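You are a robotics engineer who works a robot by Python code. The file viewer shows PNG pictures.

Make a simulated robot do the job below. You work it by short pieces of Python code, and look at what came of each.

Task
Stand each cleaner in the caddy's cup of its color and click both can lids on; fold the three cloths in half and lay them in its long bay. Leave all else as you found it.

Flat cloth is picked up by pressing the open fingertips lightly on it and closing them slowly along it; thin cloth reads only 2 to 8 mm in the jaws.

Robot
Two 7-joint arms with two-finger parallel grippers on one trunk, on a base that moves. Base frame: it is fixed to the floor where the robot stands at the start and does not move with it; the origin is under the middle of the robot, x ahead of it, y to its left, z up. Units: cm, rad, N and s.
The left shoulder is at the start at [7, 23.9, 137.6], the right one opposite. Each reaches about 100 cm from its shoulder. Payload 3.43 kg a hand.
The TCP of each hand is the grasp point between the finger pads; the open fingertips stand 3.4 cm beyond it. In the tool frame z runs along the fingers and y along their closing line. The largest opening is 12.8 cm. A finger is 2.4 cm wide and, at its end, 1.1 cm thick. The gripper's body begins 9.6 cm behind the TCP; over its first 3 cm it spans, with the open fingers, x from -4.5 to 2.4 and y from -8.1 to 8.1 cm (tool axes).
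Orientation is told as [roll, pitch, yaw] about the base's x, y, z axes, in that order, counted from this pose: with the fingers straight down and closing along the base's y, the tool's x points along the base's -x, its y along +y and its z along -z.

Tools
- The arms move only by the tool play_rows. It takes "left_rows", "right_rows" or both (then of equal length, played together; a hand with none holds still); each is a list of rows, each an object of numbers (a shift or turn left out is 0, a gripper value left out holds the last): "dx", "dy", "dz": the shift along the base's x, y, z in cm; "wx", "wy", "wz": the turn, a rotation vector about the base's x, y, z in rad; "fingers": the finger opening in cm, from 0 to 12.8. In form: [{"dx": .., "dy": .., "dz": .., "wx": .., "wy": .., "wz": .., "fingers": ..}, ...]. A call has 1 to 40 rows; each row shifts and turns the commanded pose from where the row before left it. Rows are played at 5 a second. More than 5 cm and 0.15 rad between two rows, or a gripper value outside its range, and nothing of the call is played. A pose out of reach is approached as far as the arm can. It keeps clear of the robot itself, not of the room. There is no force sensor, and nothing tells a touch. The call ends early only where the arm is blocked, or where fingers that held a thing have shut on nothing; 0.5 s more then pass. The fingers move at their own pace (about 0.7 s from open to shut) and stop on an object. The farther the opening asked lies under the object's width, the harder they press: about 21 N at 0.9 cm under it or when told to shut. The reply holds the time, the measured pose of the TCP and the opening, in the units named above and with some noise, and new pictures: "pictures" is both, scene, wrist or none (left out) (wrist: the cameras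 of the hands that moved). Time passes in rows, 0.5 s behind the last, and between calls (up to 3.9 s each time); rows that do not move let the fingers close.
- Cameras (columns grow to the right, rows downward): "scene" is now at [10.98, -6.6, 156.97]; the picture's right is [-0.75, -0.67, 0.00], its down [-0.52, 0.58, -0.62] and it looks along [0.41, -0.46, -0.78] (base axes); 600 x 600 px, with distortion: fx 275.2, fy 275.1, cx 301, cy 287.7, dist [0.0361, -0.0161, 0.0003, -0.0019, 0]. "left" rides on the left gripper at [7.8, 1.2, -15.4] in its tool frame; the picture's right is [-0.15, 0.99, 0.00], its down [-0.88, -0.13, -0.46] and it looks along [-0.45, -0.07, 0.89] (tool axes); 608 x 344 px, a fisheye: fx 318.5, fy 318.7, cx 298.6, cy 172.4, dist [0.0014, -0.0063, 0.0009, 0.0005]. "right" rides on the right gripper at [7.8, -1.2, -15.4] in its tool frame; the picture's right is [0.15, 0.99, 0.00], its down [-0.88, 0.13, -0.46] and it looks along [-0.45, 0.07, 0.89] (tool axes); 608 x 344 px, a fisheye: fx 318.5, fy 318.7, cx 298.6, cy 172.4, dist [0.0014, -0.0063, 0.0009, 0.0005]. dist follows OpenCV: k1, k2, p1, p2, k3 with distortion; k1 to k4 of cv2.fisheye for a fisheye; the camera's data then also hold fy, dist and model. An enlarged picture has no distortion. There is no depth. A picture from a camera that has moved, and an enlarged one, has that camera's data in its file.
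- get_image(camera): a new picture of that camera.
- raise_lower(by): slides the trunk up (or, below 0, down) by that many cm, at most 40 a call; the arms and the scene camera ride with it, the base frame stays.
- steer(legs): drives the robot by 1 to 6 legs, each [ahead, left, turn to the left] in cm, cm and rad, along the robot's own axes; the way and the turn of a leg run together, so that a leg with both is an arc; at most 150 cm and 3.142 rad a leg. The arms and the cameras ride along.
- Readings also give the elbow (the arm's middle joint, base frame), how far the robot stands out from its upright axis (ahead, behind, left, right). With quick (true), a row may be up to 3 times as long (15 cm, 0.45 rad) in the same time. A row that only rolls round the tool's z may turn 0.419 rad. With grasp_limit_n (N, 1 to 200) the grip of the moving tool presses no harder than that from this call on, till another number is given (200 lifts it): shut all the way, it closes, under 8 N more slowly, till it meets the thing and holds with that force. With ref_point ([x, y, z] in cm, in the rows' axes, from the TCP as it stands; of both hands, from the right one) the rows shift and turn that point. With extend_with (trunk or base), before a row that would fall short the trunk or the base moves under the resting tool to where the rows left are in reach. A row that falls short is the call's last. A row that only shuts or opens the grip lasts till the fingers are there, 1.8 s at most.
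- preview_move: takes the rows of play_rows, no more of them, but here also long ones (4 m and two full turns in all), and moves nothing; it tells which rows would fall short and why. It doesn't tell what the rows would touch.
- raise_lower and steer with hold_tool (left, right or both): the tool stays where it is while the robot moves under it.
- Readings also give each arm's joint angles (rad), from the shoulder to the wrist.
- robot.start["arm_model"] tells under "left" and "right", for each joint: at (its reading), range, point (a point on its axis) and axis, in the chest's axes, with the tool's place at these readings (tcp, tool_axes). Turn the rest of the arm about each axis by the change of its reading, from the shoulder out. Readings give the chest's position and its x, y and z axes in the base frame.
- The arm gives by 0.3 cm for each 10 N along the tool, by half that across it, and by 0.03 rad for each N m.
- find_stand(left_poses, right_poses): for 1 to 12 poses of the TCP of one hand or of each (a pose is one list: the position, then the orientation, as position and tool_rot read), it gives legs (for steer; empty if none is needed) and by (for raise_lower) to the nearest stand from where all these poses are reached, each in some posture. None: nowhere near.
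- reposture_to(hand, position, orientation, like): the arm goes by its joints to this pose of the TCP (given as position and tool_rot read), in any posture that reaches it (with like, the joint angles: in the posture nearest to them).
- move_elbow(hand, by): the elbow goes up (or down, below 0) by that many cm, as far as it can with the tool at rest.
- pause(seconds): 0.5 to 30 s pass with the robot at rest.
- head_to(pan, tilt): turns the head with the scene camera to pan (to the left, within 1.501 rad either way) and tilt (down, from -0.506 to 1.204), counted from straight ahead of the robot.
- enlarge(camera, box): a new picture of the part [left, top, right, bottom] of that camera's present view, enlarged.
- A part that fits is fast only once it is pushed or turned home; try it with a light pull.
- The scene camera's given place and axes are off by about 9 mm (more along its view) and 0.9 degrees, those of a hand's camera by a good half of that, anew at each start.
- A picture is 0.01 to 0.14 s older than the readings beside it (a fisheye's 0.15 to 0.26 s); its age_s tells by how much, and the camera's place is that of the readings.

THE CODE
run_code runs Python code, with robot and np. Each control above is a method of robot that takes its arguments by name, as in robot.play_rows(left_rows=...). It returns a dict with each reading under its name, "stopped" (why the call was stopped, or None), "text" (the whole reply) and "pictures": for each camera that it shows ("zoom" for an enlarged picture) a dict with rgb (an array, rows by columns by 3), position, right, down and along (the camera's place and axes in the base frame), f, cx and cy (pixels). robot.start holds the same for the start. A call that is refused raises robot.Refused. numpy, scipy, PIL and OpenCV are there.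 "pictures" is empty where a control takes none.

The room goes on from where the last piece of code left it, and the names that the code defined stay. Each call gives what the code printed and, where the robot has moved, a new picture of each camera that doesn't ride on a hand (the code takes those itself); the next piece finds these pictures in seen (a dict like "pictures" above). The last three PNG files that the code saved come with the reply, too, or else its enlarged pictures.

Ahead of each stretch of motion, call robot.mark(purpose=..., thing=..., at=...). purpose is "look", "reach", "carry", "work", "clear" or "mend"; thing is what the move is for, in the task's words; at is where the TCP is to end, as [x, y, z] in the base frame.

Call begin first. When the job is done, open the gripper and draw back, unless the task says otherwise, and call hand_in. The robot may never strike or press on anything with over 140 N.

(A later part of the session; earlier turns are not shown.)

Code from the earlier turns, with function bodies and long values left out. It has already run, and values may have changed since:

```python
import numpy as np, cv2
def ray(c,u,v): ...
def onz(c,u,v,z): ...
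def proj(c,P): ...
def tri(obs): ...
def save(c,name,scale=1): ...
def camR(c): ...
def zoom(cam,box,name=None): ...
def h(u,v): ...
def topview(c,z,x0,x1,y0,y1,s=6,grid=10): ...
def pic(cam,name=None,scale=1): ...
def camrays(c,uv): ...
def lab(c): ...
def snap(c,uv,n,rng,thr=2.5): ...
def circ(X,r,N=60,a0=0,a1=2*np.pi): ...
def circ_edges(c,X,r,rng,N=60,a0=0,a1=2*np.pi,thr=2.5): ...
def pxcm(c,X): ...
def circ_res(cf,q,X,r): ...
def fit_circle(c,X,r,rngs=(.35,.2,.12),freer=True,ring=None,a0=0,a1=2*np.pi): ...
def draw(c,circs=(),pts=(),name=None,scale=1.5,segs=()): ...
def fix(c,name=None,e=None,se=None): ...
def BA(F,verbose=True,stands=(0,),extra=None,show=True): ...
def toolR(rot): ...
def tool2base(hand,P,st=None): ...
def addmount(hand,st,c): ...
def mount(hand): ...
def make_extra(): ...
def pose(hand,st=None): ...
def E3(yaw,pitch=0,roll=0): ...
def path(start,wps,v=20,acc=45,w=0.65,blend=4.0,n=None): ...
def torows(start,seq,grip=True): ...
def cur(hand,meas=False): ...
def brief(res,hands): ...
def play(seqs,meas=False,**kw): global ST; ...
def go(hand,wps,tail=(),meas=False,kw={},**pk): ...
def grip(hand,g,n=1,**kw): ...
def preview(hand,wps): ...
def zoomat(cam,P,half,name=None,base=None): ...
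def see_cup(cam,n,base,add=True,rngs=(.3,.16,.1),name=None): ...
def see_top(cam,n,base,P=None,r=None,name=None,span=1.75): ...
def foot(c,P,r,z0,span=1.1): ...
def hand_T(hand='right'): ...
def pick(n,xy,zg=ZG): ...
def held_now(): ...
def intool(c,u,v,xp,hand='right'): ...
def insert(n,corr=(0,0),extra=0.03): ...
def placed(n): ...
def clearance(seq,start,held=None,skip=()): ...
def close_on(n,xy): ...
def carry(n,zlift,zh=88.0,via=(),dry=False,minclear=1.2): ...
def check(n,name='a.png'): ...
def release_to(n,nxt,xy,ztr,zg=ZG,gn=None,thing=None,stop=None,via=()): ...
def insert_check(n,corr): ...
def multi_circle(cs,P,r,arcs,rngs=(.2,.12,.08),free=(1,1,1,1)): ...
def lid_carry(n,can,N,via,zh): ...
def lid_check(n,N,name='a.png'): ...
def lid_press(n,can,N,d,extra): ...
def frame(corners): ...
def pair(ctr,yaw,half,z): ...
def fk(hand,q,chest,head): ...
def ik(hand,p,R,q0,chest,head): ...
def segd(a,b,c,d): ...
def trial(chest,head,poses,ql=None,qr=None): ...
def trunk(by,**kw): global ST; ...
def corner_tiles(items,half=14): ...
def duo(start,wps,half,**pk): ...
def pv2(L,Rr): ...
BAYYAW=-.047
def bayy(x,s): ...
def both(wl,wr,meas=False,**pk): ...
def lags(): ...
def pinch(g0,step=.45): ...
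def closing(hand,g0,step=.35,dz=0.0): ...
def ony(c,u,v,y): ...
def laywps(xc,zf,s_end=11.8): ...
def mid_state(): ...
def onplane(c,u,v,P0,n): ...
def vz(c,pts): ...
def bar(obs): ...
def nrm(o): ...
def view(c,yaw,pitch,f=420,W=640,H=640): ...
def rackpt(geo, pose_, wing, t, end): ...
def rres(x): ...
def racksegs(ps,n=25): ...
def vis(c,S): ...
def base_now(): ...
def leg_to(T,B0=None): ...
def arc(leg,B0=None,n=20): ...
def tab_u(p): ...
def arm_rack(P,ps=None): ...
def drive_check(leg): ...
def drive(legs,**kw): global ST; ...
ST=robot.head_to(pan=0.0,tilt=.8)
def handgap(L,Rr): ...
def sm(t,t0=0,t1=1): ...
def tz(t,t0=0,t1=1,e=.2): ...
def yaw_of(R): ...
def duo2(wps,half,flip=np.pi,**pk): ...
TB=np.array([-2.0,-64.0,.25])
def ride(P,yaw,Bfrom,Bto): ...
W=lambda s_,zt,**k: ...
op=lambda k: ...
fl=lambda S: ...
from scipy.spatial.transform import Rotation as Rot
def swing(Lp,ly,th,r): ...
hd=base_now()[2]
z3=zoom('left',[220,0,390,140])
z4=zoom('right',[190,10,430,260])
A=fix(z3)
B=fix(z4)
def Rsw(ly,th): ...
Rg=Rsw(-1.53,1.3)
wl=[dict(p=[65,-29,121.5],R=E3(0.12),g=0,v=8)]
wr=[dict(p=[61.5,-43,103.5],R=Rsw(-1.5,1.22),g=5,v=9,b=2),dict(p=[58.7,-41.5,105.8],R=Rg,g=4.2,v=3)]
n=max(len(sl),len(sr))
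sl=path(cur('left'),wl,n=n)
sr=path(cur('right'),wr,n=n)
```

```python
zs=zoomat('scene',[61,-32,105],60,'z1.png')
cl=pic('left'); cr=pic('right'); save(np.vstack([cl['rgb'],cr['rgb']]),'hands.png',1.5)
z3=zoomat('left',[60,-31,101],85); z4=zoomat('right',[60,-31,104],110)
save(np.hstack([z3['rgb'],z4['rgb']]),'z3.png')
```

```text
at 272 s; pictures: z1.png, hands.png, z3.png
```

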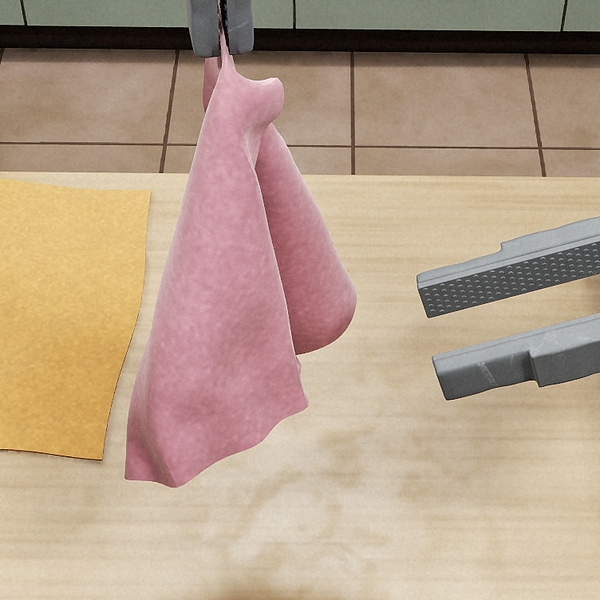

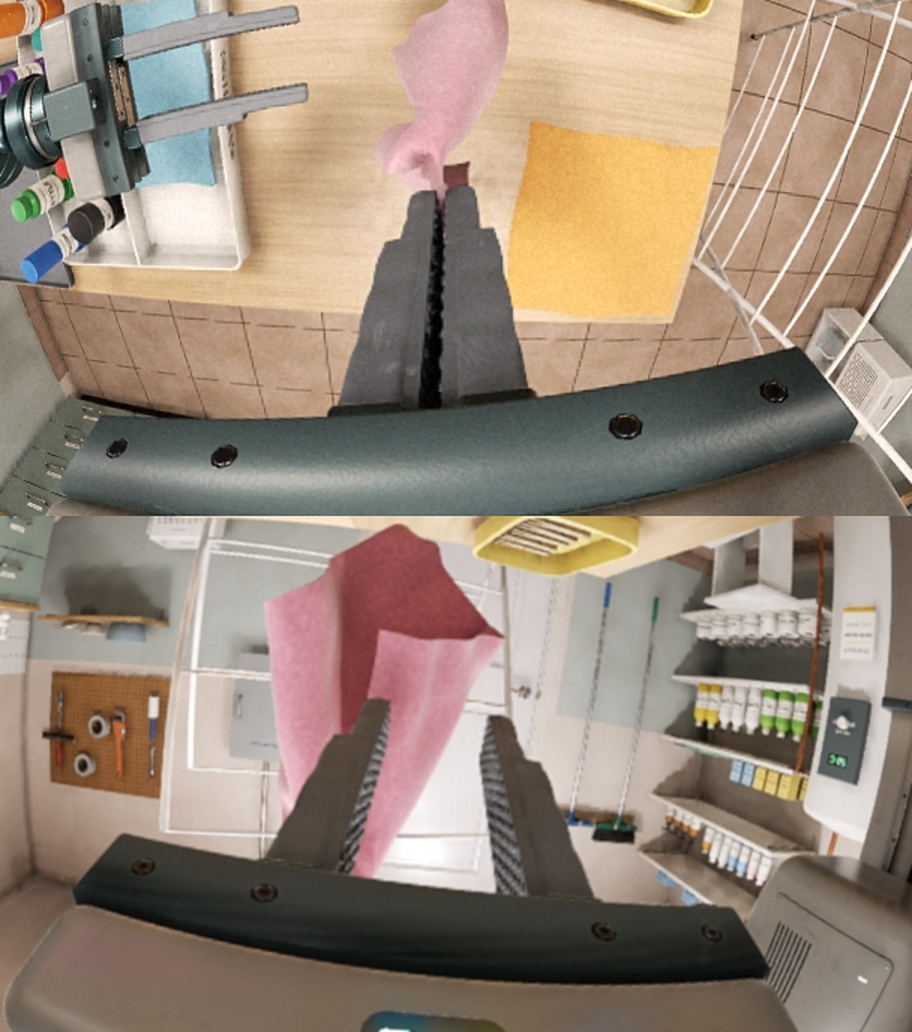

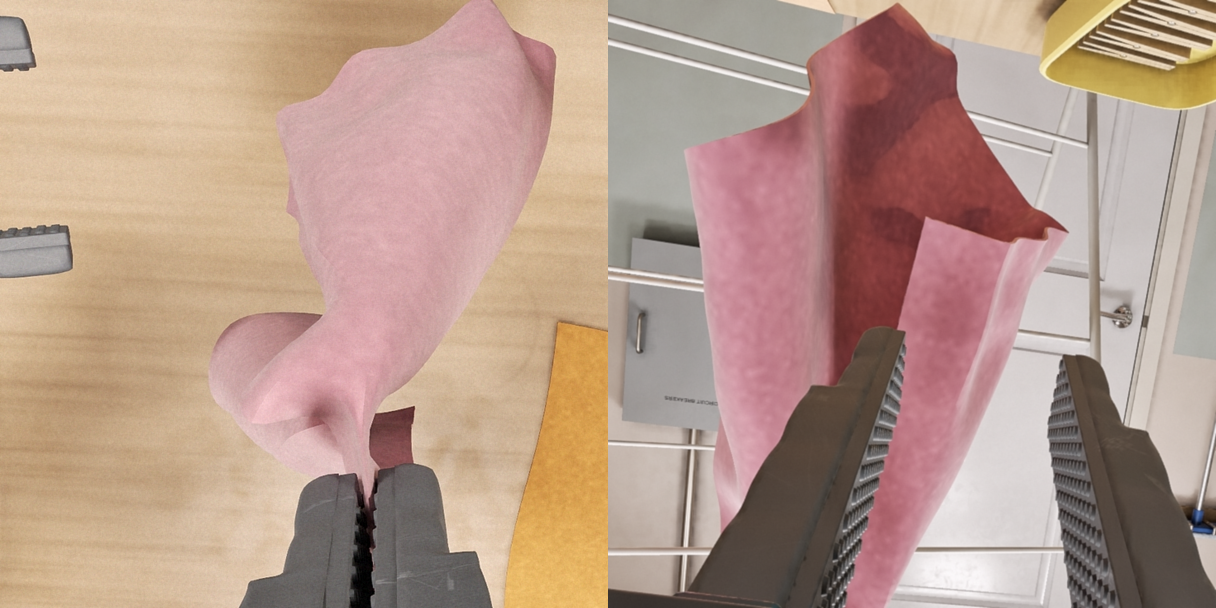

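```python
A=fix(z3);B=fix(z4);C=fix(zs)
print('TR',tri([(A,287,211),(B,317,217)]),tri([(A,287,211),(B,317,217),(C,301,370)]))
print('crest',tri([(A,279,107),(B,404,242)]),tri([(A,279,107),(C,308,405)]))
print('next',tri([(A,352,55),(B,440,228),(C,263,441)]))
print('fold',tri([(A,493,-3),(B,460,232),(C,177,487)]))
print('lobe',tri([(A,209,372),(B,77,150),(C,356,305)]))
print('lobe near',tri([(A,250,313),(B,150,130),(C,320,349)]))
print('edge up',tri([(A,301,250),(B,290,330)]),tri([(A,328,305),(C,258,180)]))
```

```text
TR (array([ 60.69, -31.98, 100.21]), [0.08, 0.08]) (array([ 60.66, -32.02, 100.16]), [0.12, 0.07, 0.09])
crest (array([ 57.6 , -32.  , 100.56]), [0.04, 0.04]) (array([ 57.64, -32.1 , 100.92]), [0.14, 0.14])
next (array([ 56.23, -29.79,  99.78]), [0.17, 0.16, 0.22])
fold (array([ 54.6 , -25.36,  99.15]), [0.3, 0.09, 0.34])
lobe (array([ 66.66, -35.48,  99.24]), [0.26, 0.94, 0.7])
lobe near (array([ 64.88, -33.62,  98.01]), [0.42, 1.2, 0.95])
edge up (array([ 61.3 , -31.25, 104.16]), [0.23, 0.23]) (array([ 61.68, -30.1 , 112.53]), [0.09, 0.09])
at 272 s; pictures: none, as the robot has not moved
```

```python
Rg=Rsw(-1.918,1.35); tzv=tz(Rg) if False else np.array([.34*.976,.94*.976,-.219])
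tcp=np.array([58.98,-30.0,103.1])-3.4*tzv
wr=[dict(p=tcp-3.5*tzv,R=Rg,g=6.3,v=6,b=1.5),dict(p=tcp,R=Rg,g=6.3,v=4)]
sr=path(cur('right'),wr); print(len(sr),robot.preview_move(right_rows=torows(cur('right'),sr))['text'])
q=np.array(ST['right_joint angles']); ch=np.array(ST['chest position'])
for p,R,g in sr: q=np.array(ik('right',p,R,q,ch,hd)[0])
P=fk('right',q,ch,hd)[0]; print(q.round(2),P[3].round(1),P[5].round(1))
robot.mark(purpose='mend',thing='pink cloth',at=[float(x) for x in tcp])
play({'right':sr})
zs=zoomat('scene',[60,-32,104],45,'z1.png')
z3=zoomat('left',[60,-31,101],85); z4=zoomat('right',[60,-31,102],110)
save(np.hstack([z3['rgb'],z4['rgb']]),'z3.png')
```

```text
10 every row is in reach
[ 0.61  0.68 -0.97  1.91  1.66 -0.47 -0.79] [ 26.9 -79.3 107.1] [ 50.  -54.8 109. ]
right [ 57.83 -33.14 103.91] [0.005, -1.347, 1.218] gap 6.1 | cmd [ 57.85 -33.12 103.84] | elbow [27.0, -79.8, 107.6] q [0.64, 0.69, -1.0, 1.93, 1.64, -0.46, -0.76]
t 274.2 chest [2.14, -28.8, 134.39] stopped None
at 274 s; pictures: scene, z1.png, z3.png
```

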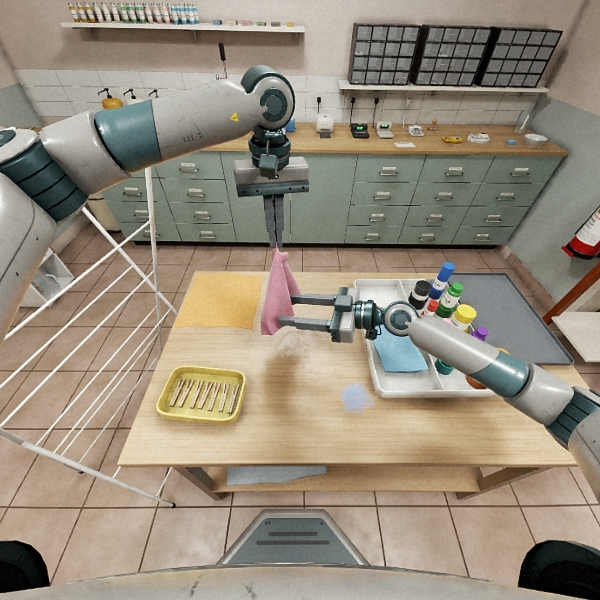

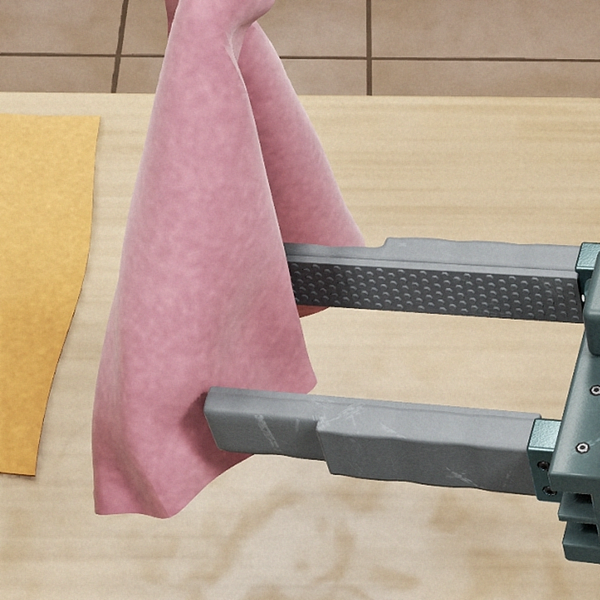

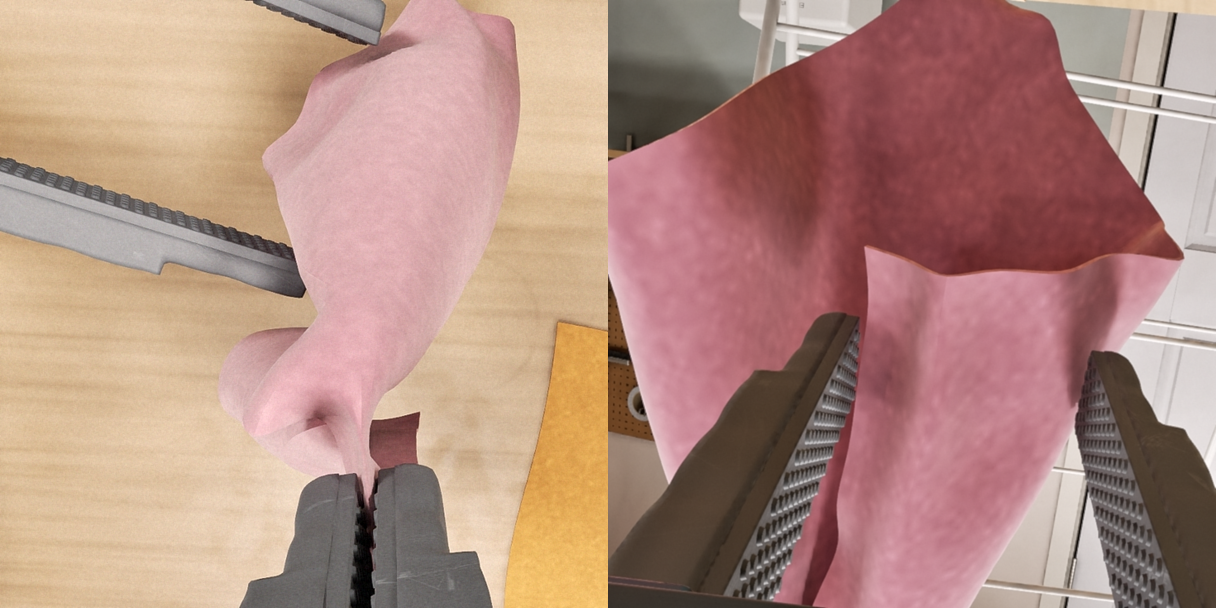

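```python
A=fix(z3);B=fix(z4);C=fix(zs)
pr,Rm=pose('right'); u=np.array([.34,.94,0]); n=np.array([.94,-.34,0]); tip=pr+3.4*tzv
def un(P): P=np.array(P); return P.round(2),'u',round(float((P-tip)@u),2),'n',round(float((P-tip)@n),2)
c1=tri([(A,263,158),(B,335,275),(C,317,385)]); print('crest',un(c1[0]),c1[1])
c2=tri([(A,322,68),(B,452,272)]); print('next',un(c2[0]),c2[1])
c3=tri([(A,410,3),(B,515,254)]); print('next2',un(c3[0]),c3[1])
for z in (99.8,100.2,100.6): print('TR',un(onz(B,257,246,z)))
for nn in (2.2,2.6,3.0): print('TR n',un(onplane(B,257,246,tip+n*nn,n)) if True else 0)
```

```text
crest (array([ 59.05, -32.64, 100.42]), 'u', -2.43, 'n', 0.97) [0.07, 0.13, 0.17]
next (array([ 56.7 , -30.61, 100.09]), 'u', -1.32, 'n', -1.92) [0.14, 0.14]
next2 (array([ 55.3 , -27.8 ,  99.42]), 'u', 0.84, 'n', -4.19) [0.49, 0.49]
TR (array([ 49.94, -54.99,  99.8 ]), 'u', -26.54, 'n', 0.01)
TR (array([ 63.07, -28.87, 100.2 ]), 'u', 2.47, 'n', 3.47)
TR (array([ 76.19,  -2.76, 100.6 ]), 'u', 31.49, 'n', 6.93)
TR n (array([ 59.3 , -35.54, 100.16]), 'u', -5.07, 'n', 2.2)
TR n (array([ 60.81, -32.54, 100.18]), 'u', -1.74, 'n', 2.6)
TR n (array([ 62.32, -29.53, 100.21]), 'u', 1.6, 'n', 3.0)
at 274 s; pictures: none, as the robot has not moved
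```

```python
p,R,_=cur('right')
gs=[5.3,4.3,3.3,2.3,1.3,0,0]
play({'right':[(p+n*0.12*(i+1),R,g) for i,g in enumerate(gs)]})
zs=zoomat('scene',[60,-32,104],45,'z1.png')
z3=zoomat('left',[60,-31,101],85); z4=zoomat('right',[60,-31,102],110)
save(np.hstack([z3['rgb'],z4['rgb']]),'z3.png')
```

```text
right [ 58.55 -33.43 103.91] [-0.005, -1.351, 1.23] gap 0.31 | cmd [ 58.64 -33.4  103.84] | elbow [27.1, -79.6, 107.4] q [0.64, 0.68, -0.98, 1.9, 1.68, -0.47, -0.8]
t 276.1 chest [2.14, -28.8, 134.38] stopped None
at 277 s; pictures: scene, z1.png, z3.png
```

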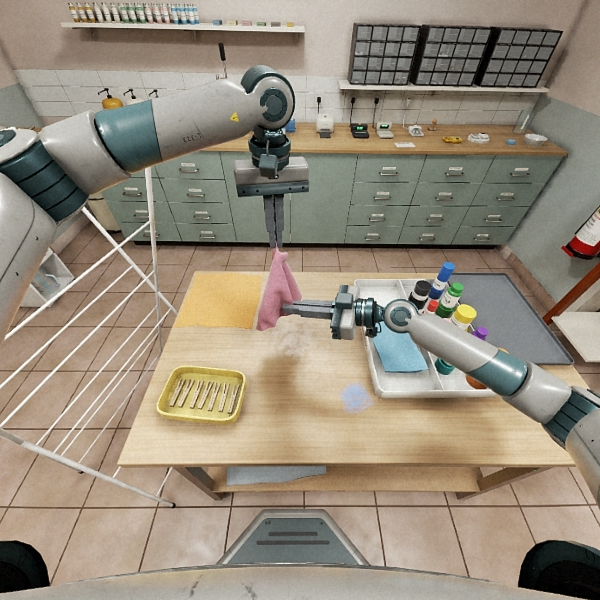

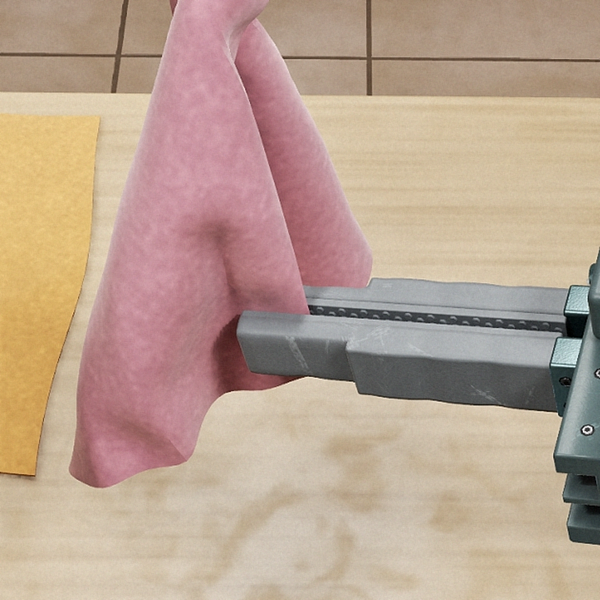

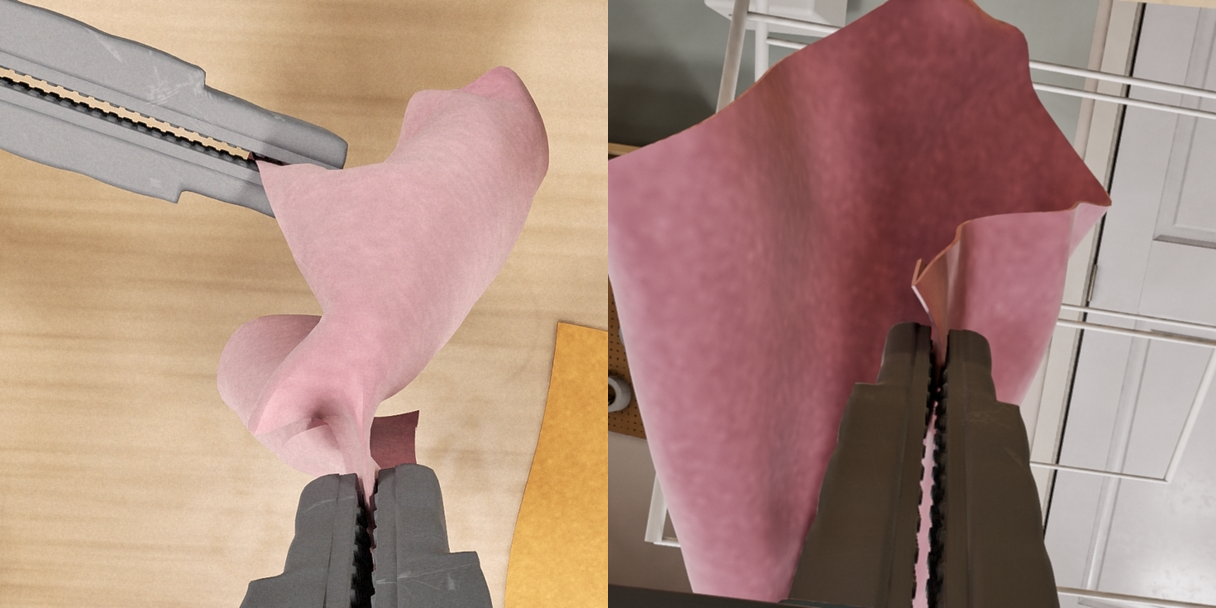

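```python
print('bay y',bayy(62,0),bayy(62,15.8),TB)
Pw,yw=ride([62,bayy(62,-1.5),115.5],BAYYAW,np.array(TB),base_now()); print(Pw,yw)
Pw=np.array([66.5,-36.0,115.5]); HALF=9.4
aF,bF=pair(Pw,yw,HALF,115.5)
pL,RL,_=cur('left'); pR,RR,_=cur('right')
pin0=pR+2.3*Rot.from_rotvec(np.array([-np.sin(-1.918),np.cos(-1.918),0])*1.35).apply([0,0,-1.]); rel0=pin0-(pL+[0,0,-2.3])
r0=np.linalg.norm(rel0); th0=np.arcsin(-rel0[2]/r0); az0=np.arctan2(rel0[1],rel0[0]); print(r0,th0,az0)
N=26; L=[];Rr=[]
for i in range(1,N+1):
    t=i/N; s=(t-np.sin(2*np.pi*t)/(2*np.pi))*0.3+0.7*(t*t*(3-2*t)*.4+.6*t)
    s1=1-(1-s)**1.5
    az=az0+(yw-az0)*s1; th=th0*(1-s)**1.1; r=r0+(2*HALF-r0)*s**1.3
    pl=pL+(aF-pL)*s; ly=-1.918+(yw+1.918)*s; thr=1.35*(1-s)**1.15
    pin=pl+[0,0,-2.3]+r*np.array([np.cos(th)*np.cos(az),np.cos(th)*np.sin(az),-np.sin(th)])
    zt=Rot.from_rotvec(np.array([-np.sin(ly),np.cos(ly),0])*thr).apply([0,0,-1.])
    L.append((pl,E3(0.12+(yw+np.pi-0.12)*s),0.)); Rr.append((pin-2.3*zt,Rsw(ly,thr),0.))
for S,h in ((L,'left'),(Rr,'right')):
    S2=[cur(h)]+S; print(max((S2[i+1][1]*S2[i][1].inv()).magnitude() for i in range(N)),max(np.linalg.norm(S2[i+1][0]-S2[i][0]) for i in range(N)))
print(pv2(L,Rr)); print('gap',handgap(L,Rr))
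for hand,seq in (('left',L),('right',Rr)):
    q=np.array(ST[hand+'_joint angles'])
    for i,(p,R,g) in enumerate(seq):
        q=np.array(ik(hand,p,R,q,ch,hd)[0])
        if i%6==1 or i==len(seq)-1:
            P=fk(hand,q,ch,hd)[0]
            print(hand,i,p.round(1),q.round(2),'elbow',np.round(P[3],1),'wrist',np.round(P[5],1),'rack',arm_rack(P))
```

```text
bay y -54.560100000000006 -70.3601 [ -2.   -64.     0.25]
[ 65.85 -38.23 115.5 ] -0.3703665263903069
16.972959678101095 1.2065018486098822 -2.7523910979014232
0.14645578197894554 0.5570520519001736
0.11565388704267288 2.0250590325666717
every row is in reach
gap 2.7
left 1 [ 64.7 -29.1 121.3] [ 1.65  0.31 -1.41  1.53 -1.5   1.76 -1.62] elbow [ 52.8   1.8 138.3] wrist [ 64.7 -29.1 144.9] rack 10.0
left 7 [ 63.3 -29.9 120.1] [ 1.64  0.31 -1.43  1.58 -1.5   1.74 -1.03] elbow [ 52.8   1.8 137.9] wrist [ 63.3 -29.9 143.7] rack 9.8
left 13 [ 61.  -31.  118.2] [ 1.63  0.3  -1.46  1.65 -1.5   1.7  -0.12] elbow [ 52.9   1.6 137.3] wrist [ 61.  -31.  141.8] rack 9.6
left 19 [ 58.9 -32.  116.4] [ 1.62  0.29 -1.49  1.71 -1.51  1.66  0.71] elbow [ 53.    1.1 136.8] wrist [ 58.9 -32.  140. ] rack 9.7
left 25 [ 57.7 -32.6 115.5] [ 1.61  0.29 -1.5   1.74 -1.52  1.64  1.16] elbow [ 53.1   0.8 136.5] wrist [ 57.7 -32.6 139.1] rack 9.8
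right 1 [ 58.2 -34.7 104. ] [ 0.67  0.71 -0.98  1.88  1.75 -0.57 -0.85] elbow [ 27.8 -80.3 108.8] wrist [ 51.7 -56.4 110.6] rack 51.2
right 7 [ 59.3 -41.9 105.6] [ 0.92  0.74 -1.01  1.7   1.92 -1.09 -1.02] elbow [ 32.8 -81.6 115.6] wrist [ 59.8 -61.5 118.7] rack 53.9
right 13 [ 69.  -45.8 109.4] [ 1.32  0.45 -1.2   1.14  1.79 -1.67 -1.46] elbow [ 44.9 -71.4 126. ] wrist [ 74.8 -56.3 129.7] rack 48.1
right 19 [ 75.  -41.3 113.5] [ 1.52  0.18 -1.36  0.91  1.56 -1.75 -1.87] elbow [ 49.3 -60.7 133.1] wrist [ 78.1 -43.4 136.8] rack 37.9
right 25 [ 75.3 -39.4 115.5] [ 1.56  0.18 -1.4   1.05  1.48 -1.71 -1.99] elbow [ 49.3 -60.6 134.7] wrist [ 75.3 -39.4 139.1] rack 35.5
at 277 s; pictures: scene
```

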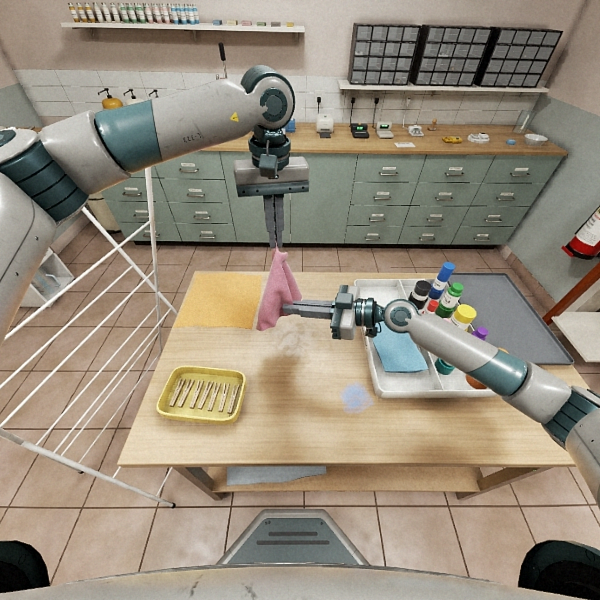

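```python
print('end gap',handgap(L[-1:],Rr[-1:]))
robot.mark(purpose='carry',thing='pink cloth',at=[float(x) for x in bF])
play({'left':L,'right':Rr})
zs=zoomat('scene',[66,-36,103],70,'z1.png')
cl=pic('left'); cr=pic('right'); save(np.vstack([cl['rgb'],cr['rgb']]),'hands.png',1.5)
```

```text
end gap 2.7
left [ 57.69 -32.51 115.63] [-0.002, 0.002, 2.772] gap 0.27 | cmd [ 57.74 -32.6  115.5 ] | elbow [52.7, 1.0, 137.0] q [1.63, 0.3, -1.51, 1.76, -1.51, 1.64, 1.17]
right [ 75.2  -39.36 115.58] [0.004, 0.0, 2.773] gap 0.31 | cmd [ 75.26 -39.4  115.5 ] | elbow [49.0, -61.0, 135.0] q [1.57, 0.19, -1.41, 1.07, 1.49, -1.72, -1.97]
t 283.1 chest [2.26, -28.73, 134.24] stopped None
at 283 s; pictures: scene, z1.png, hands.png
```

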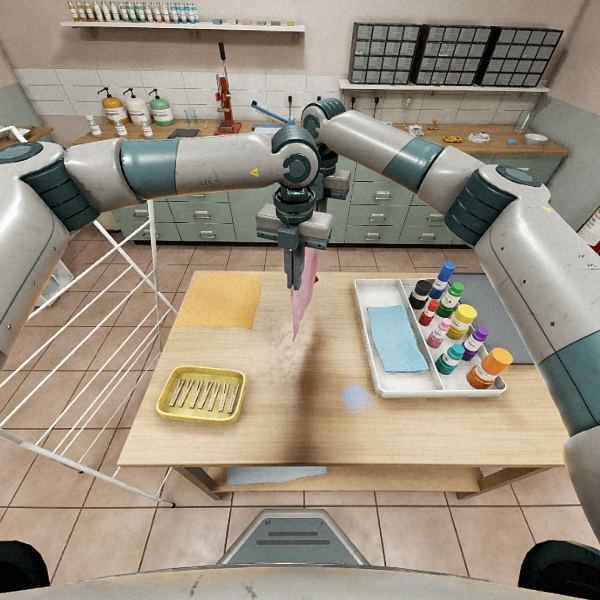

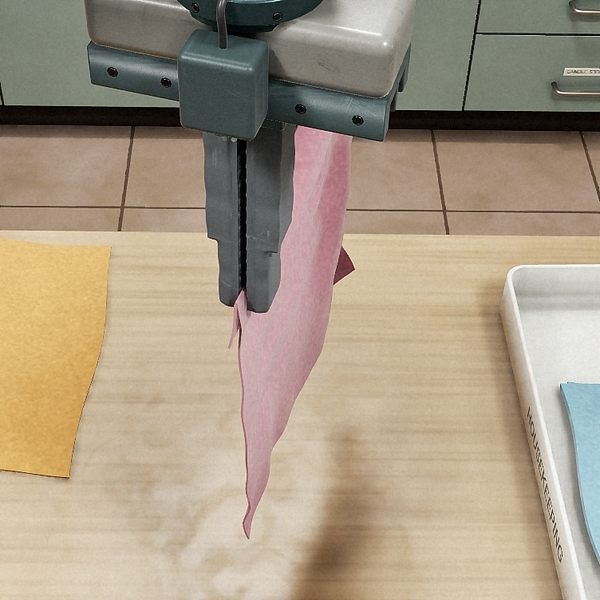

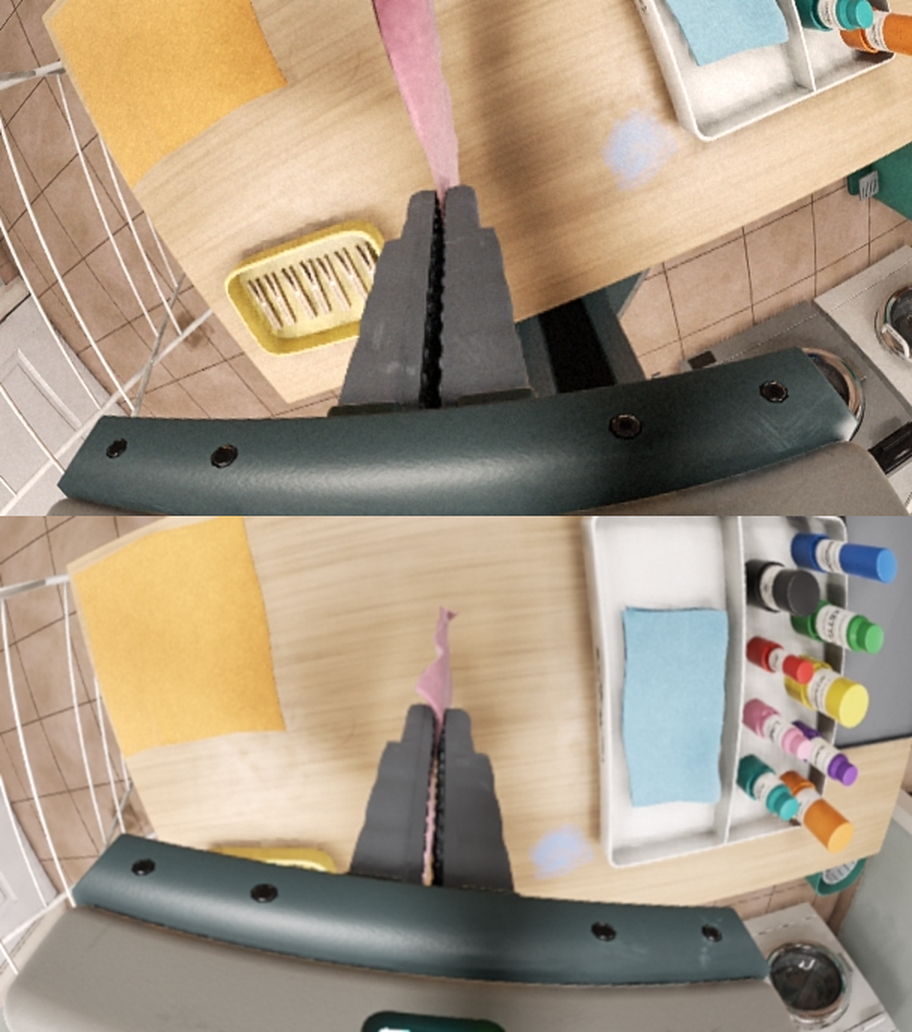

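```python
leg=leg_to(list(TB)); print(leg); drive_check(leg)
C=fix(zs); d=np.array([np.cos(yw),np.sin(yw),0]); nn=np.array([-np.sin(yw),np.cos(yw),0])
print('BR',tri([(C,355,270),(fix(cr),457/1.5,(614-516)/1.5)]))
for z in (90,91,92,93): print('BL',onz(C,248,538,z).round(1))
```

```text
[-6.856911037799024, -35.41939867769646, 0.32336652639030694]
end [ -2.   -64.     0.25] base to shelf 33.7 arms to rack [ 9.5 35. ]
BR (array([ 77.69, -41.34,  93.93]), [0.14, 0.14])
BL [ 57.4 -32.3  90. ]
BL [ 56.8 -32.3  91. ]
BL [ 56.2 -32.3  92. ]
BL [ 55.5 -32.2  93. ]
at 283 s; pictures: none, as the robot has not moved
```

```python
Pe,ye=ride(bF,yw,base_now(),np.array(TB))
robot.mark(purpose='carry',thing='pink cloth',at=[float(x) for x in Pe])
drive([[float(x) for x in leg]])
m=mid_state(); print(m[0],yaw_of(m[1]))
cs=pic('scene'); zs=zoomat('scene',m[0]+[0,0,-18],70,'z1.png')
cl=pic('left'); cr=pic('right'); save(np.vstack([cl['rgb'],cr['rgb']]),'hands.png',1.5)
```

```text
left [ 52.31 -50.21 115.62] [-0.002, 0.004, 3.098] gap 0.27 | cmd [ 52.31 -50.21 115.62] | elbow [36.9, -19.9, 137.0] q [1.63, 0.3, -1.51, 1.76, -1.51, 1.64, 1.18]
right [ 71.18 -51.11 115.6 ] [0.003, 0.0, 3.098] gap 0.32 | cmd [ 71.18 -51.11 115.6 ] | elbow [53.2, -79.8, 135.0] q [1.57, 0.19, -1.41, 1.07, 1.49, -1.72, -1.97]
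t 286.1 chest [-1.4, -64.3, 134.24] stopped None
[-2.12, -64.43, 0.253] [ -2.12 -64.43   0.25] u -30.535779999999995
[ 61.75 -50.66 115.61] -0.04765863768276155
at 287 s; pictures: scene, z1.png, hands.png
```

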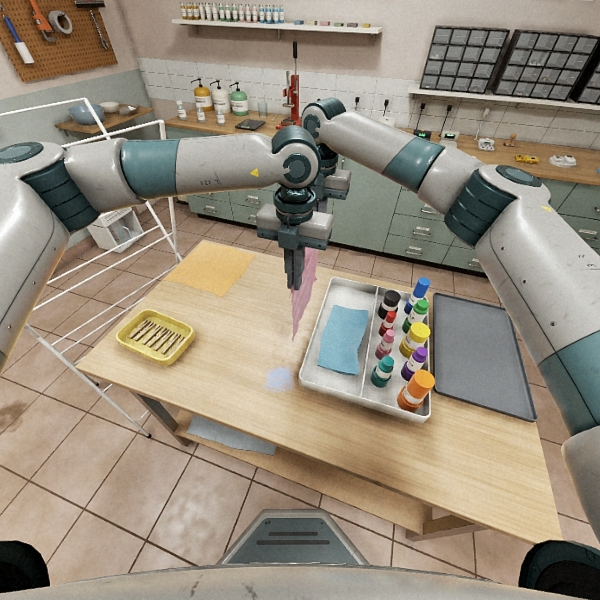

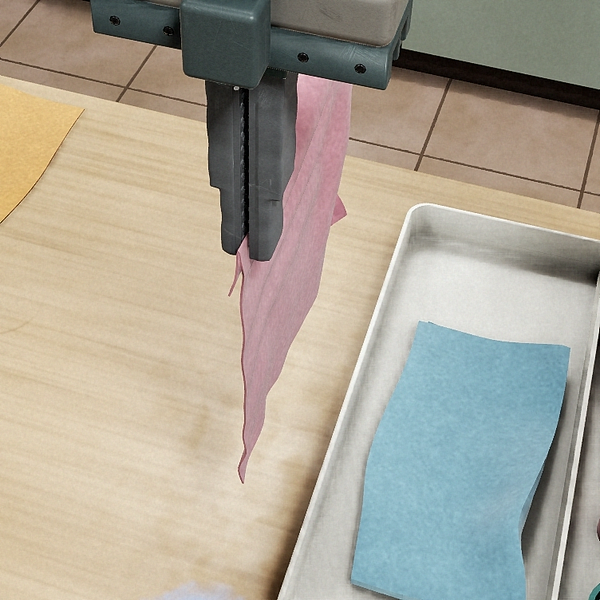

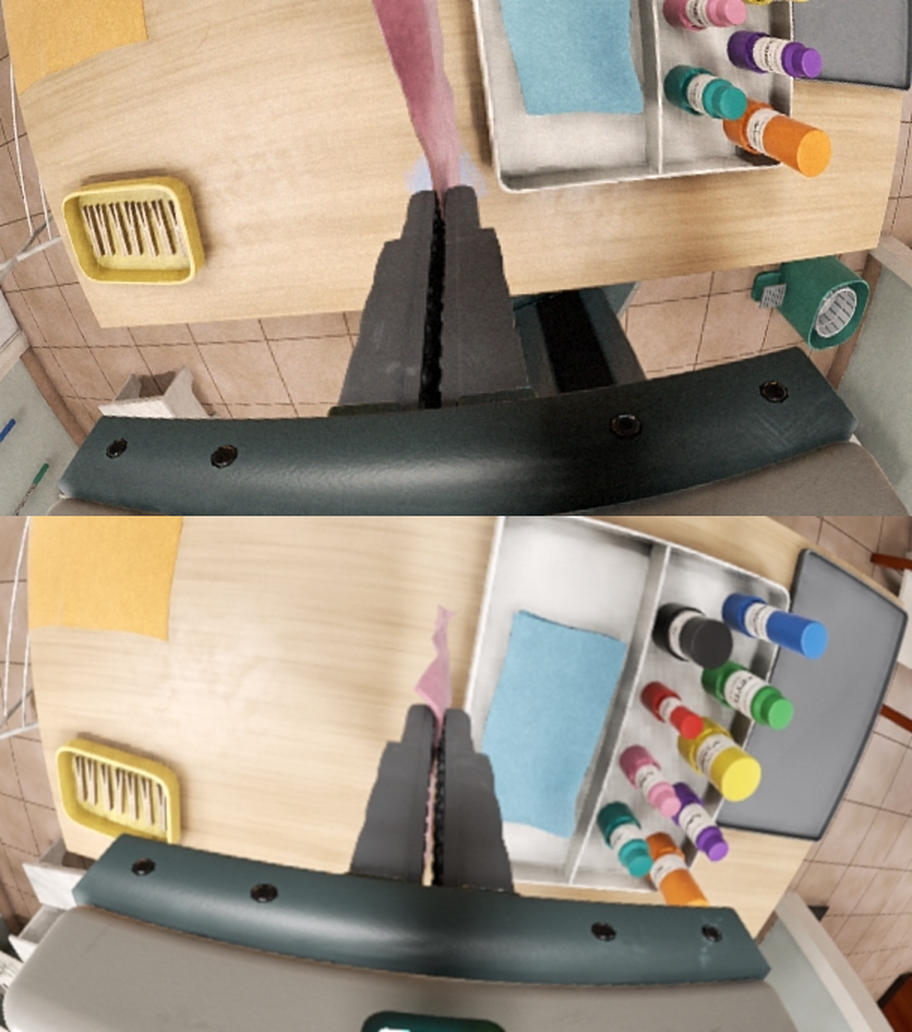

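```python
segs=[([x0,bayy(x0,s),87.2],[x1,bayy(x1,s),87.2]) for s in (0,15.8) for x0,x1 in ((44,83),)]
t1=topview(cs,87.2,40,88,-78,-48,s=14,grid=5); t2=topview(cs,84.5,40,88,-78,-48,s=14,grid=5)
for t in (t1,):
    for s in (0,15.8):
        cv2.line(t,(int((-48-bayy(44,s))*14),int((88-44)*14)),(int((-48-bayy(83,s))*14),int((88-83)*14)),(255,0,0),1)
save(np.hstack([t1,t2]),'top.png',1.3)
C=fix(zs); zs0=zs; P0=pose('left')[0]
print('BR',tri([(C,347,215),(fix(cr),457/1.5,(614-516)/1.5)]))
for n_,uv in dict(nl=(351,582),fl=(419,321),fr=(570,346)).items(): print(n_,onz(C,*uv,84.3).round(2))
```

```text
BR (array([ 74.13, -51.67,  94.05]), [0.25, 0.25])
nl [ 50.19 -57.4   84.3 ]
fl [ 73.81 -57.94  84.3 ]
fr [ 74.38 -69.78  84.3 ]
at 287 s; pictures: top.png
```

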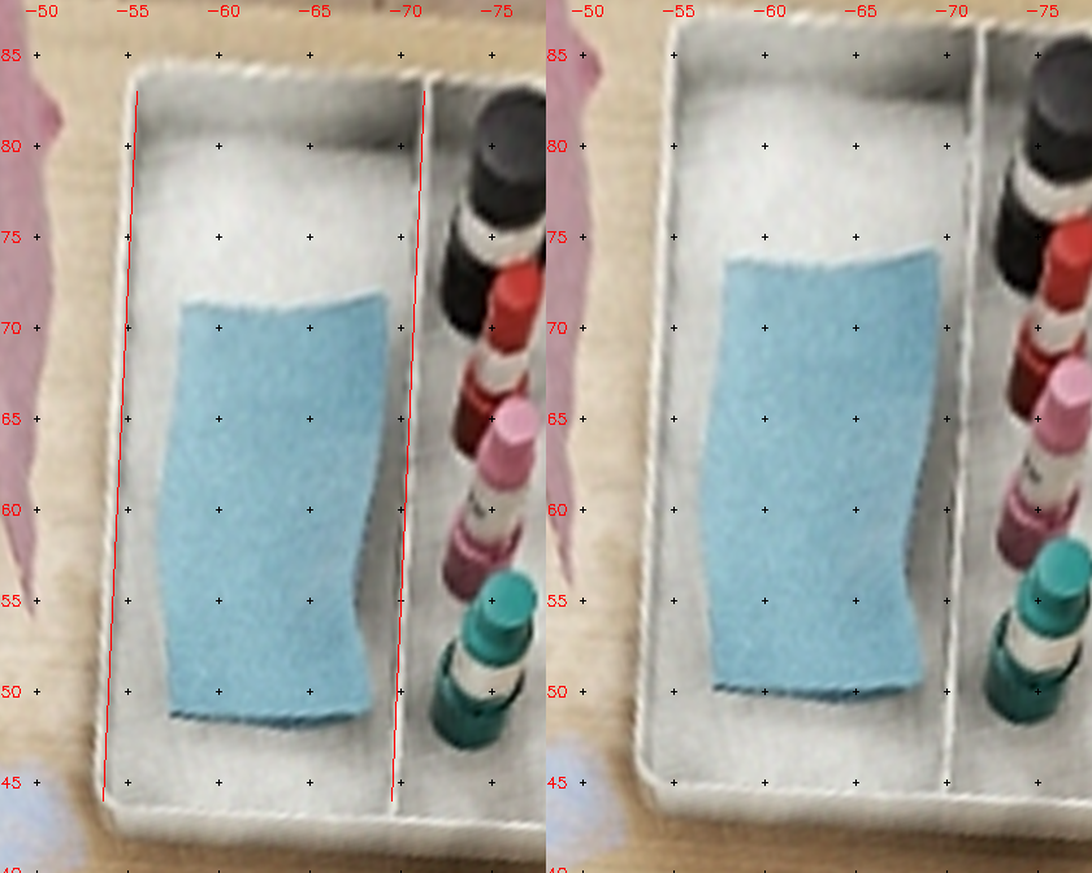

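```python
XC=62.0
def W(s,ztip,**k): return dict(p=[XC,bayy(XC,s),ztip+3.4],R=E3(BAYYAW),g=0,**k)
L,Rr=duo2([W(1.5,110.5,v=9,b=2),W(3.4,106.5,v=6)],9.43)
robot.mark(purpose='carry',thing='pink cloth',at=[float(x) for x in Rr[-1][0]])
play({'left':L,'right':Rr})
m=mid_state(); zs=zoomat('scene',m[0]+[0,0,-16],70,'z1.png')
cl=pic('left'); cr=pic('right'); save(np.vstack([cl['rgb'],cr['rgb']]),'hands.png',1.5)
```

```text
left [ 52.57 -57.45 109.9 ] [0.0, 0.0, 3.096] gap 0.27 | cmd [ 52.58 -57.52 109.9 ] | elbow [39.6, -26.1, 133.7] q [1.56, 0.14, -1.56, 1.69, -1.59, 1.58, 1.25]
right [ 71.39 -58.36 109.87] [0.003, 0.0, 3.1] gap 0.32 | cmd [ 71.42 -58.4  109.9 ] | elbow [53.5, -87.4, 131.0] q [1.48, 0.36, -1.41, 1.25, 1.44, -1.67, -1.97]
t 289.7 chest [-1.4, -64.28, 134.24] stopped None
at 290 s; pictures: scene, z1.png, hands.png
```

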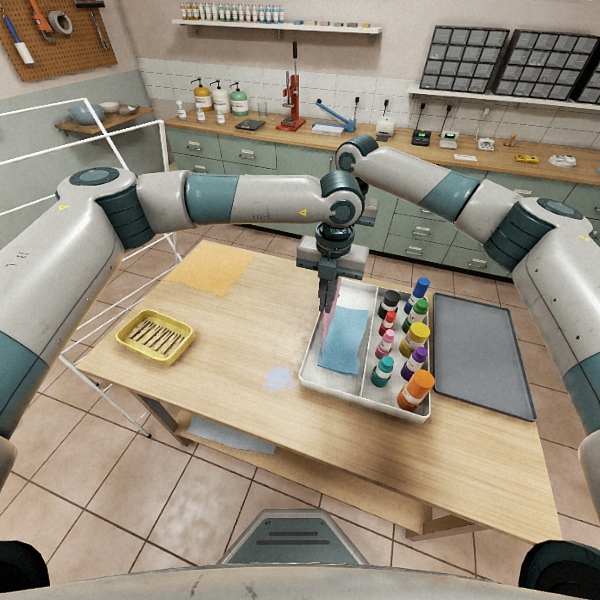

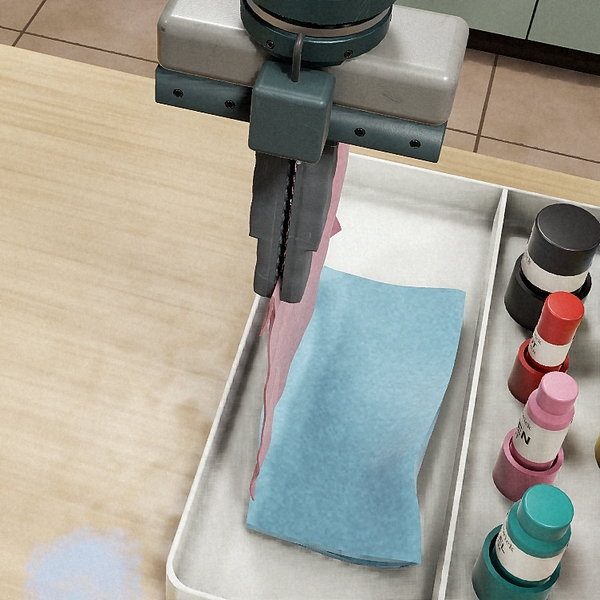

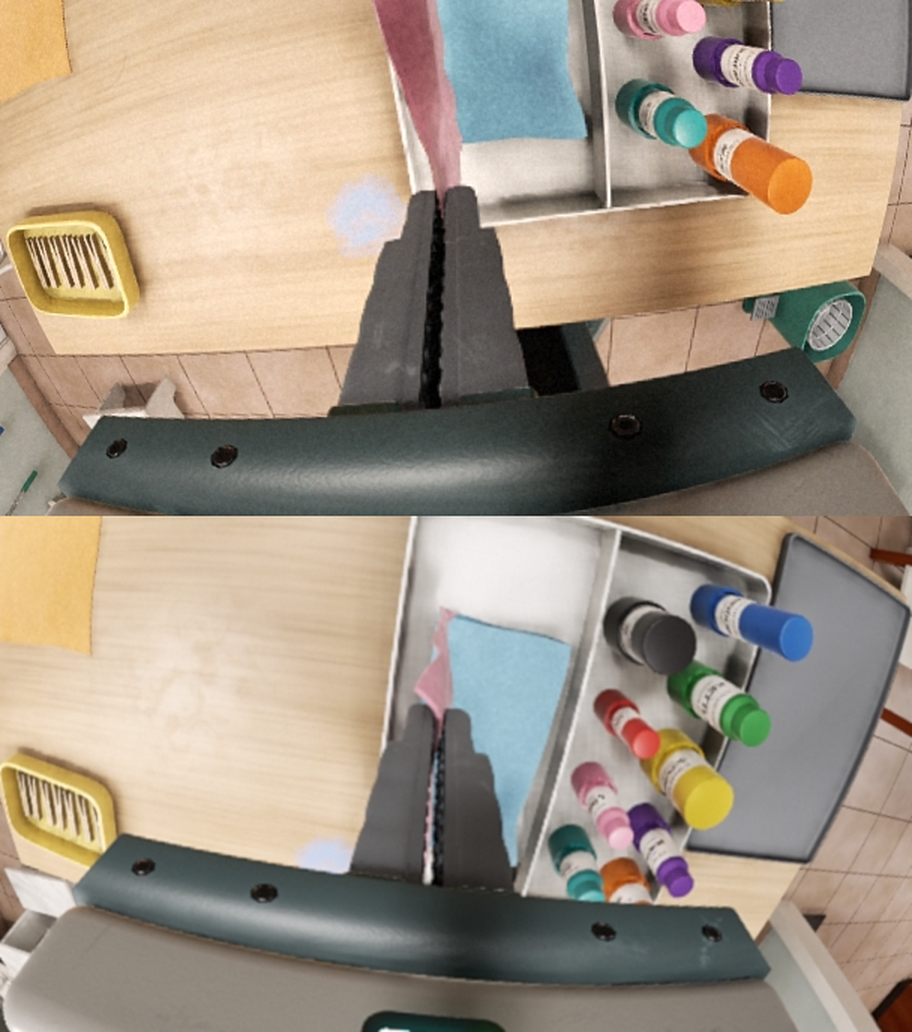

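```python
C0=dict(fix(zs0)); C1=fix(zs); sh=pose('left')[0]-P0; print(sh, C0.keys())
C0['position']=np.array(C0['position'])+sh
print('BL',tri([(C0,243,484),(C1,253,501)]))
print('BR',tri([(C1,341,229),(fix(cr),457/1.5,(614-516)/1.5)]),tri([(C0,347,215),(C1,341,229)]))
print('TL',tri([(C0,230,296),(C1,261,336)]))
for z in (86,87,88): print(onz(C1,253,501,z).round(2))
```

```text
[ 0.26 -7.24 -5.72] dict_keys(['position', 'right', 'down', 'along', 'f', 'cx', 'cy', 'age_s', 'rgb', 'cam'])
BL (array([ 49.04, -57.7 ,  89.56]), [0.04, 0.04])
BR (array([ 74.39, -59.38,  88.35]), [0.1, 0.1]) (array([ 69.44, -59.52,  93.34]), [0.19, 0.19])
TL (array([ 49.3 , -56.99, 105.7 ]), [0.03, 0.03])
[ 51.14 -57.53  86.  ]
[ 50.56 -57.59  87.  ]
[ 49.99 -57.64  88.  ]
at 290 s; pictures: none, as the robot has not moved
```

```python
L,Rr=duo2([W(2.3,104.0,v=5,b=.8),W(2.7,102.6,v=4,b=.6),W(4.6,101.7,v=5,b=1),W(12.4,94.0,v=6)],9.43)
print(pv2(L,Rr)); print('clear',clearance(L,cur('left')),clearance(Rr,cur('right')))
robot.mark(purpose='work',thing='pink cloth',at=[float(x) for x in Rr[-1][0]])
play({'left':L,'right':Rr})
m=mid_state(); zs=zoomat('scene',[60,-62,88],60,'z1.png')
cl=pic('left'); cr=pic('right'); save(np.vstack([cl['rgb'],cr['rgb']]),'hands.png',1.5)
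```

```text
every row is in reach
clear [(5.03, 'teal'), (7.43, 'pink'), (8.22, 'cup_teal'), (9.76, 'cup_pink')] [(5.24, 'black'), (6.26, 'red'), (8.24, 'cup_black'), (8.91, 'cup_red')]
left [ 52.54 -66.38  97.38] [-0.002, 0.0, 3.096] gap 0.27 | cmd [ 52.58 -66.52  97.4 ] | elbow [40.6, -34.8, 125.7] q [1.38, -0.06, -1.68, 1.49, -1.76, 1.46, 1.28]
right [ 71.37 -67.28  97.47] [0.003, 0.0, 3.098] gap 0.32 | cmd [ 71.42 -67.4   97.4 ] | elbow [51.6, -94.9, 124.6] q [1.31, 0.53, -1.46, 1.34, 1.35, -1.5, -2.04]
t 294.7 chest [-1.4, -64.39, 134.2] stopped None
at 295 s; pictures: scene, z1.png, hands.png
```

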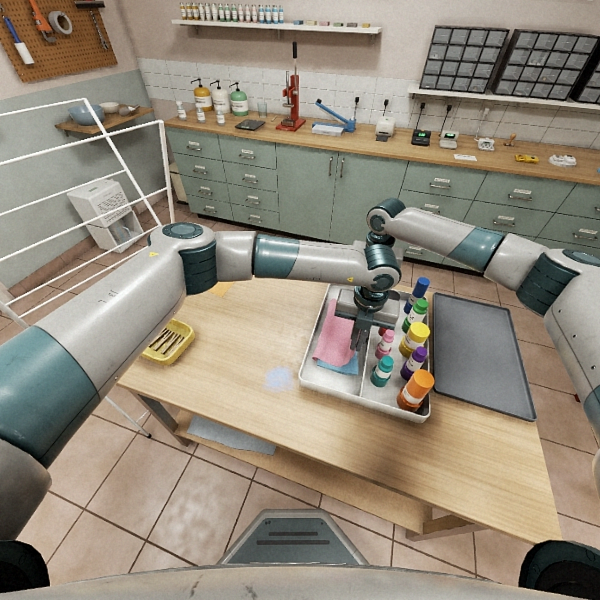

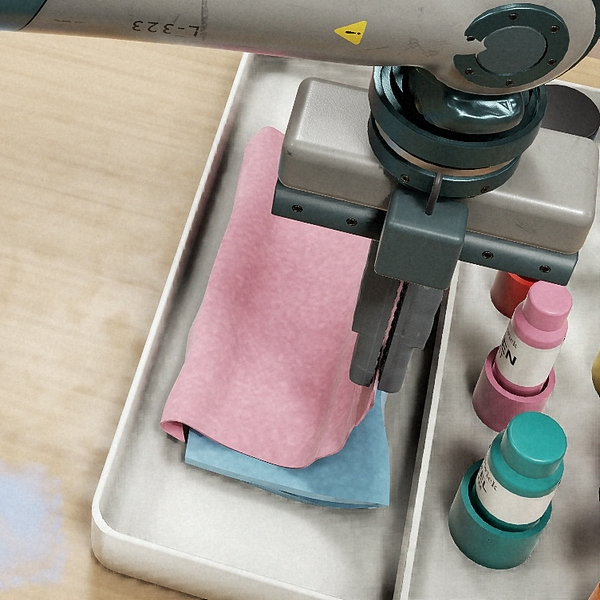

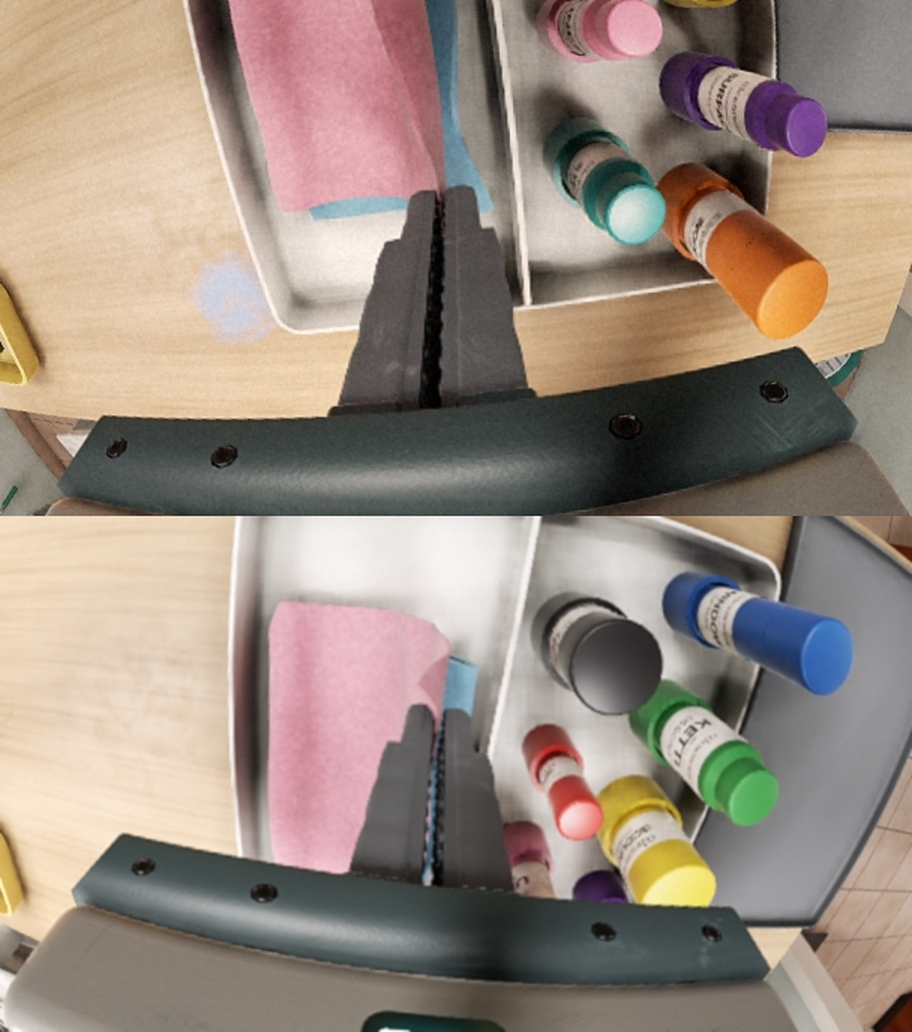

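```python
def sb(P): P=np.array(P); return 'x %.1f s %.2f z %.2f'%(P[0],bayy(P[0],0)-P[1],P[2])
z1=zoomat('scene',[50,-58,85],25,'z1.png')
z3=zoomat('left',[52,-59,85],70); z4=zoomat('right',[73,-61,85],80)
save(np.hstack([z3['rgb'],z4['rgb']]),'z3.png')
C=fix(zs)
print('tuck fold',sb(tri([(C,160,423),(fix(cl),283/1.5,210/1.5)])[0]))
print('edge',sb(onz(C,184,443,83.7)))
print('far fold',sb(tri([(C,262,127),(fix(cr),276/1.5,(603-516)/1.5)])[0]))
```

```text
tuck fold x 51.5 s 1.63 z 85.33
edge x 51.6 s 2.97 z 83.70
far fold x 75.5 s 1.96 z 85.42
at 295 s; pictures: z1.png, z3.png
```

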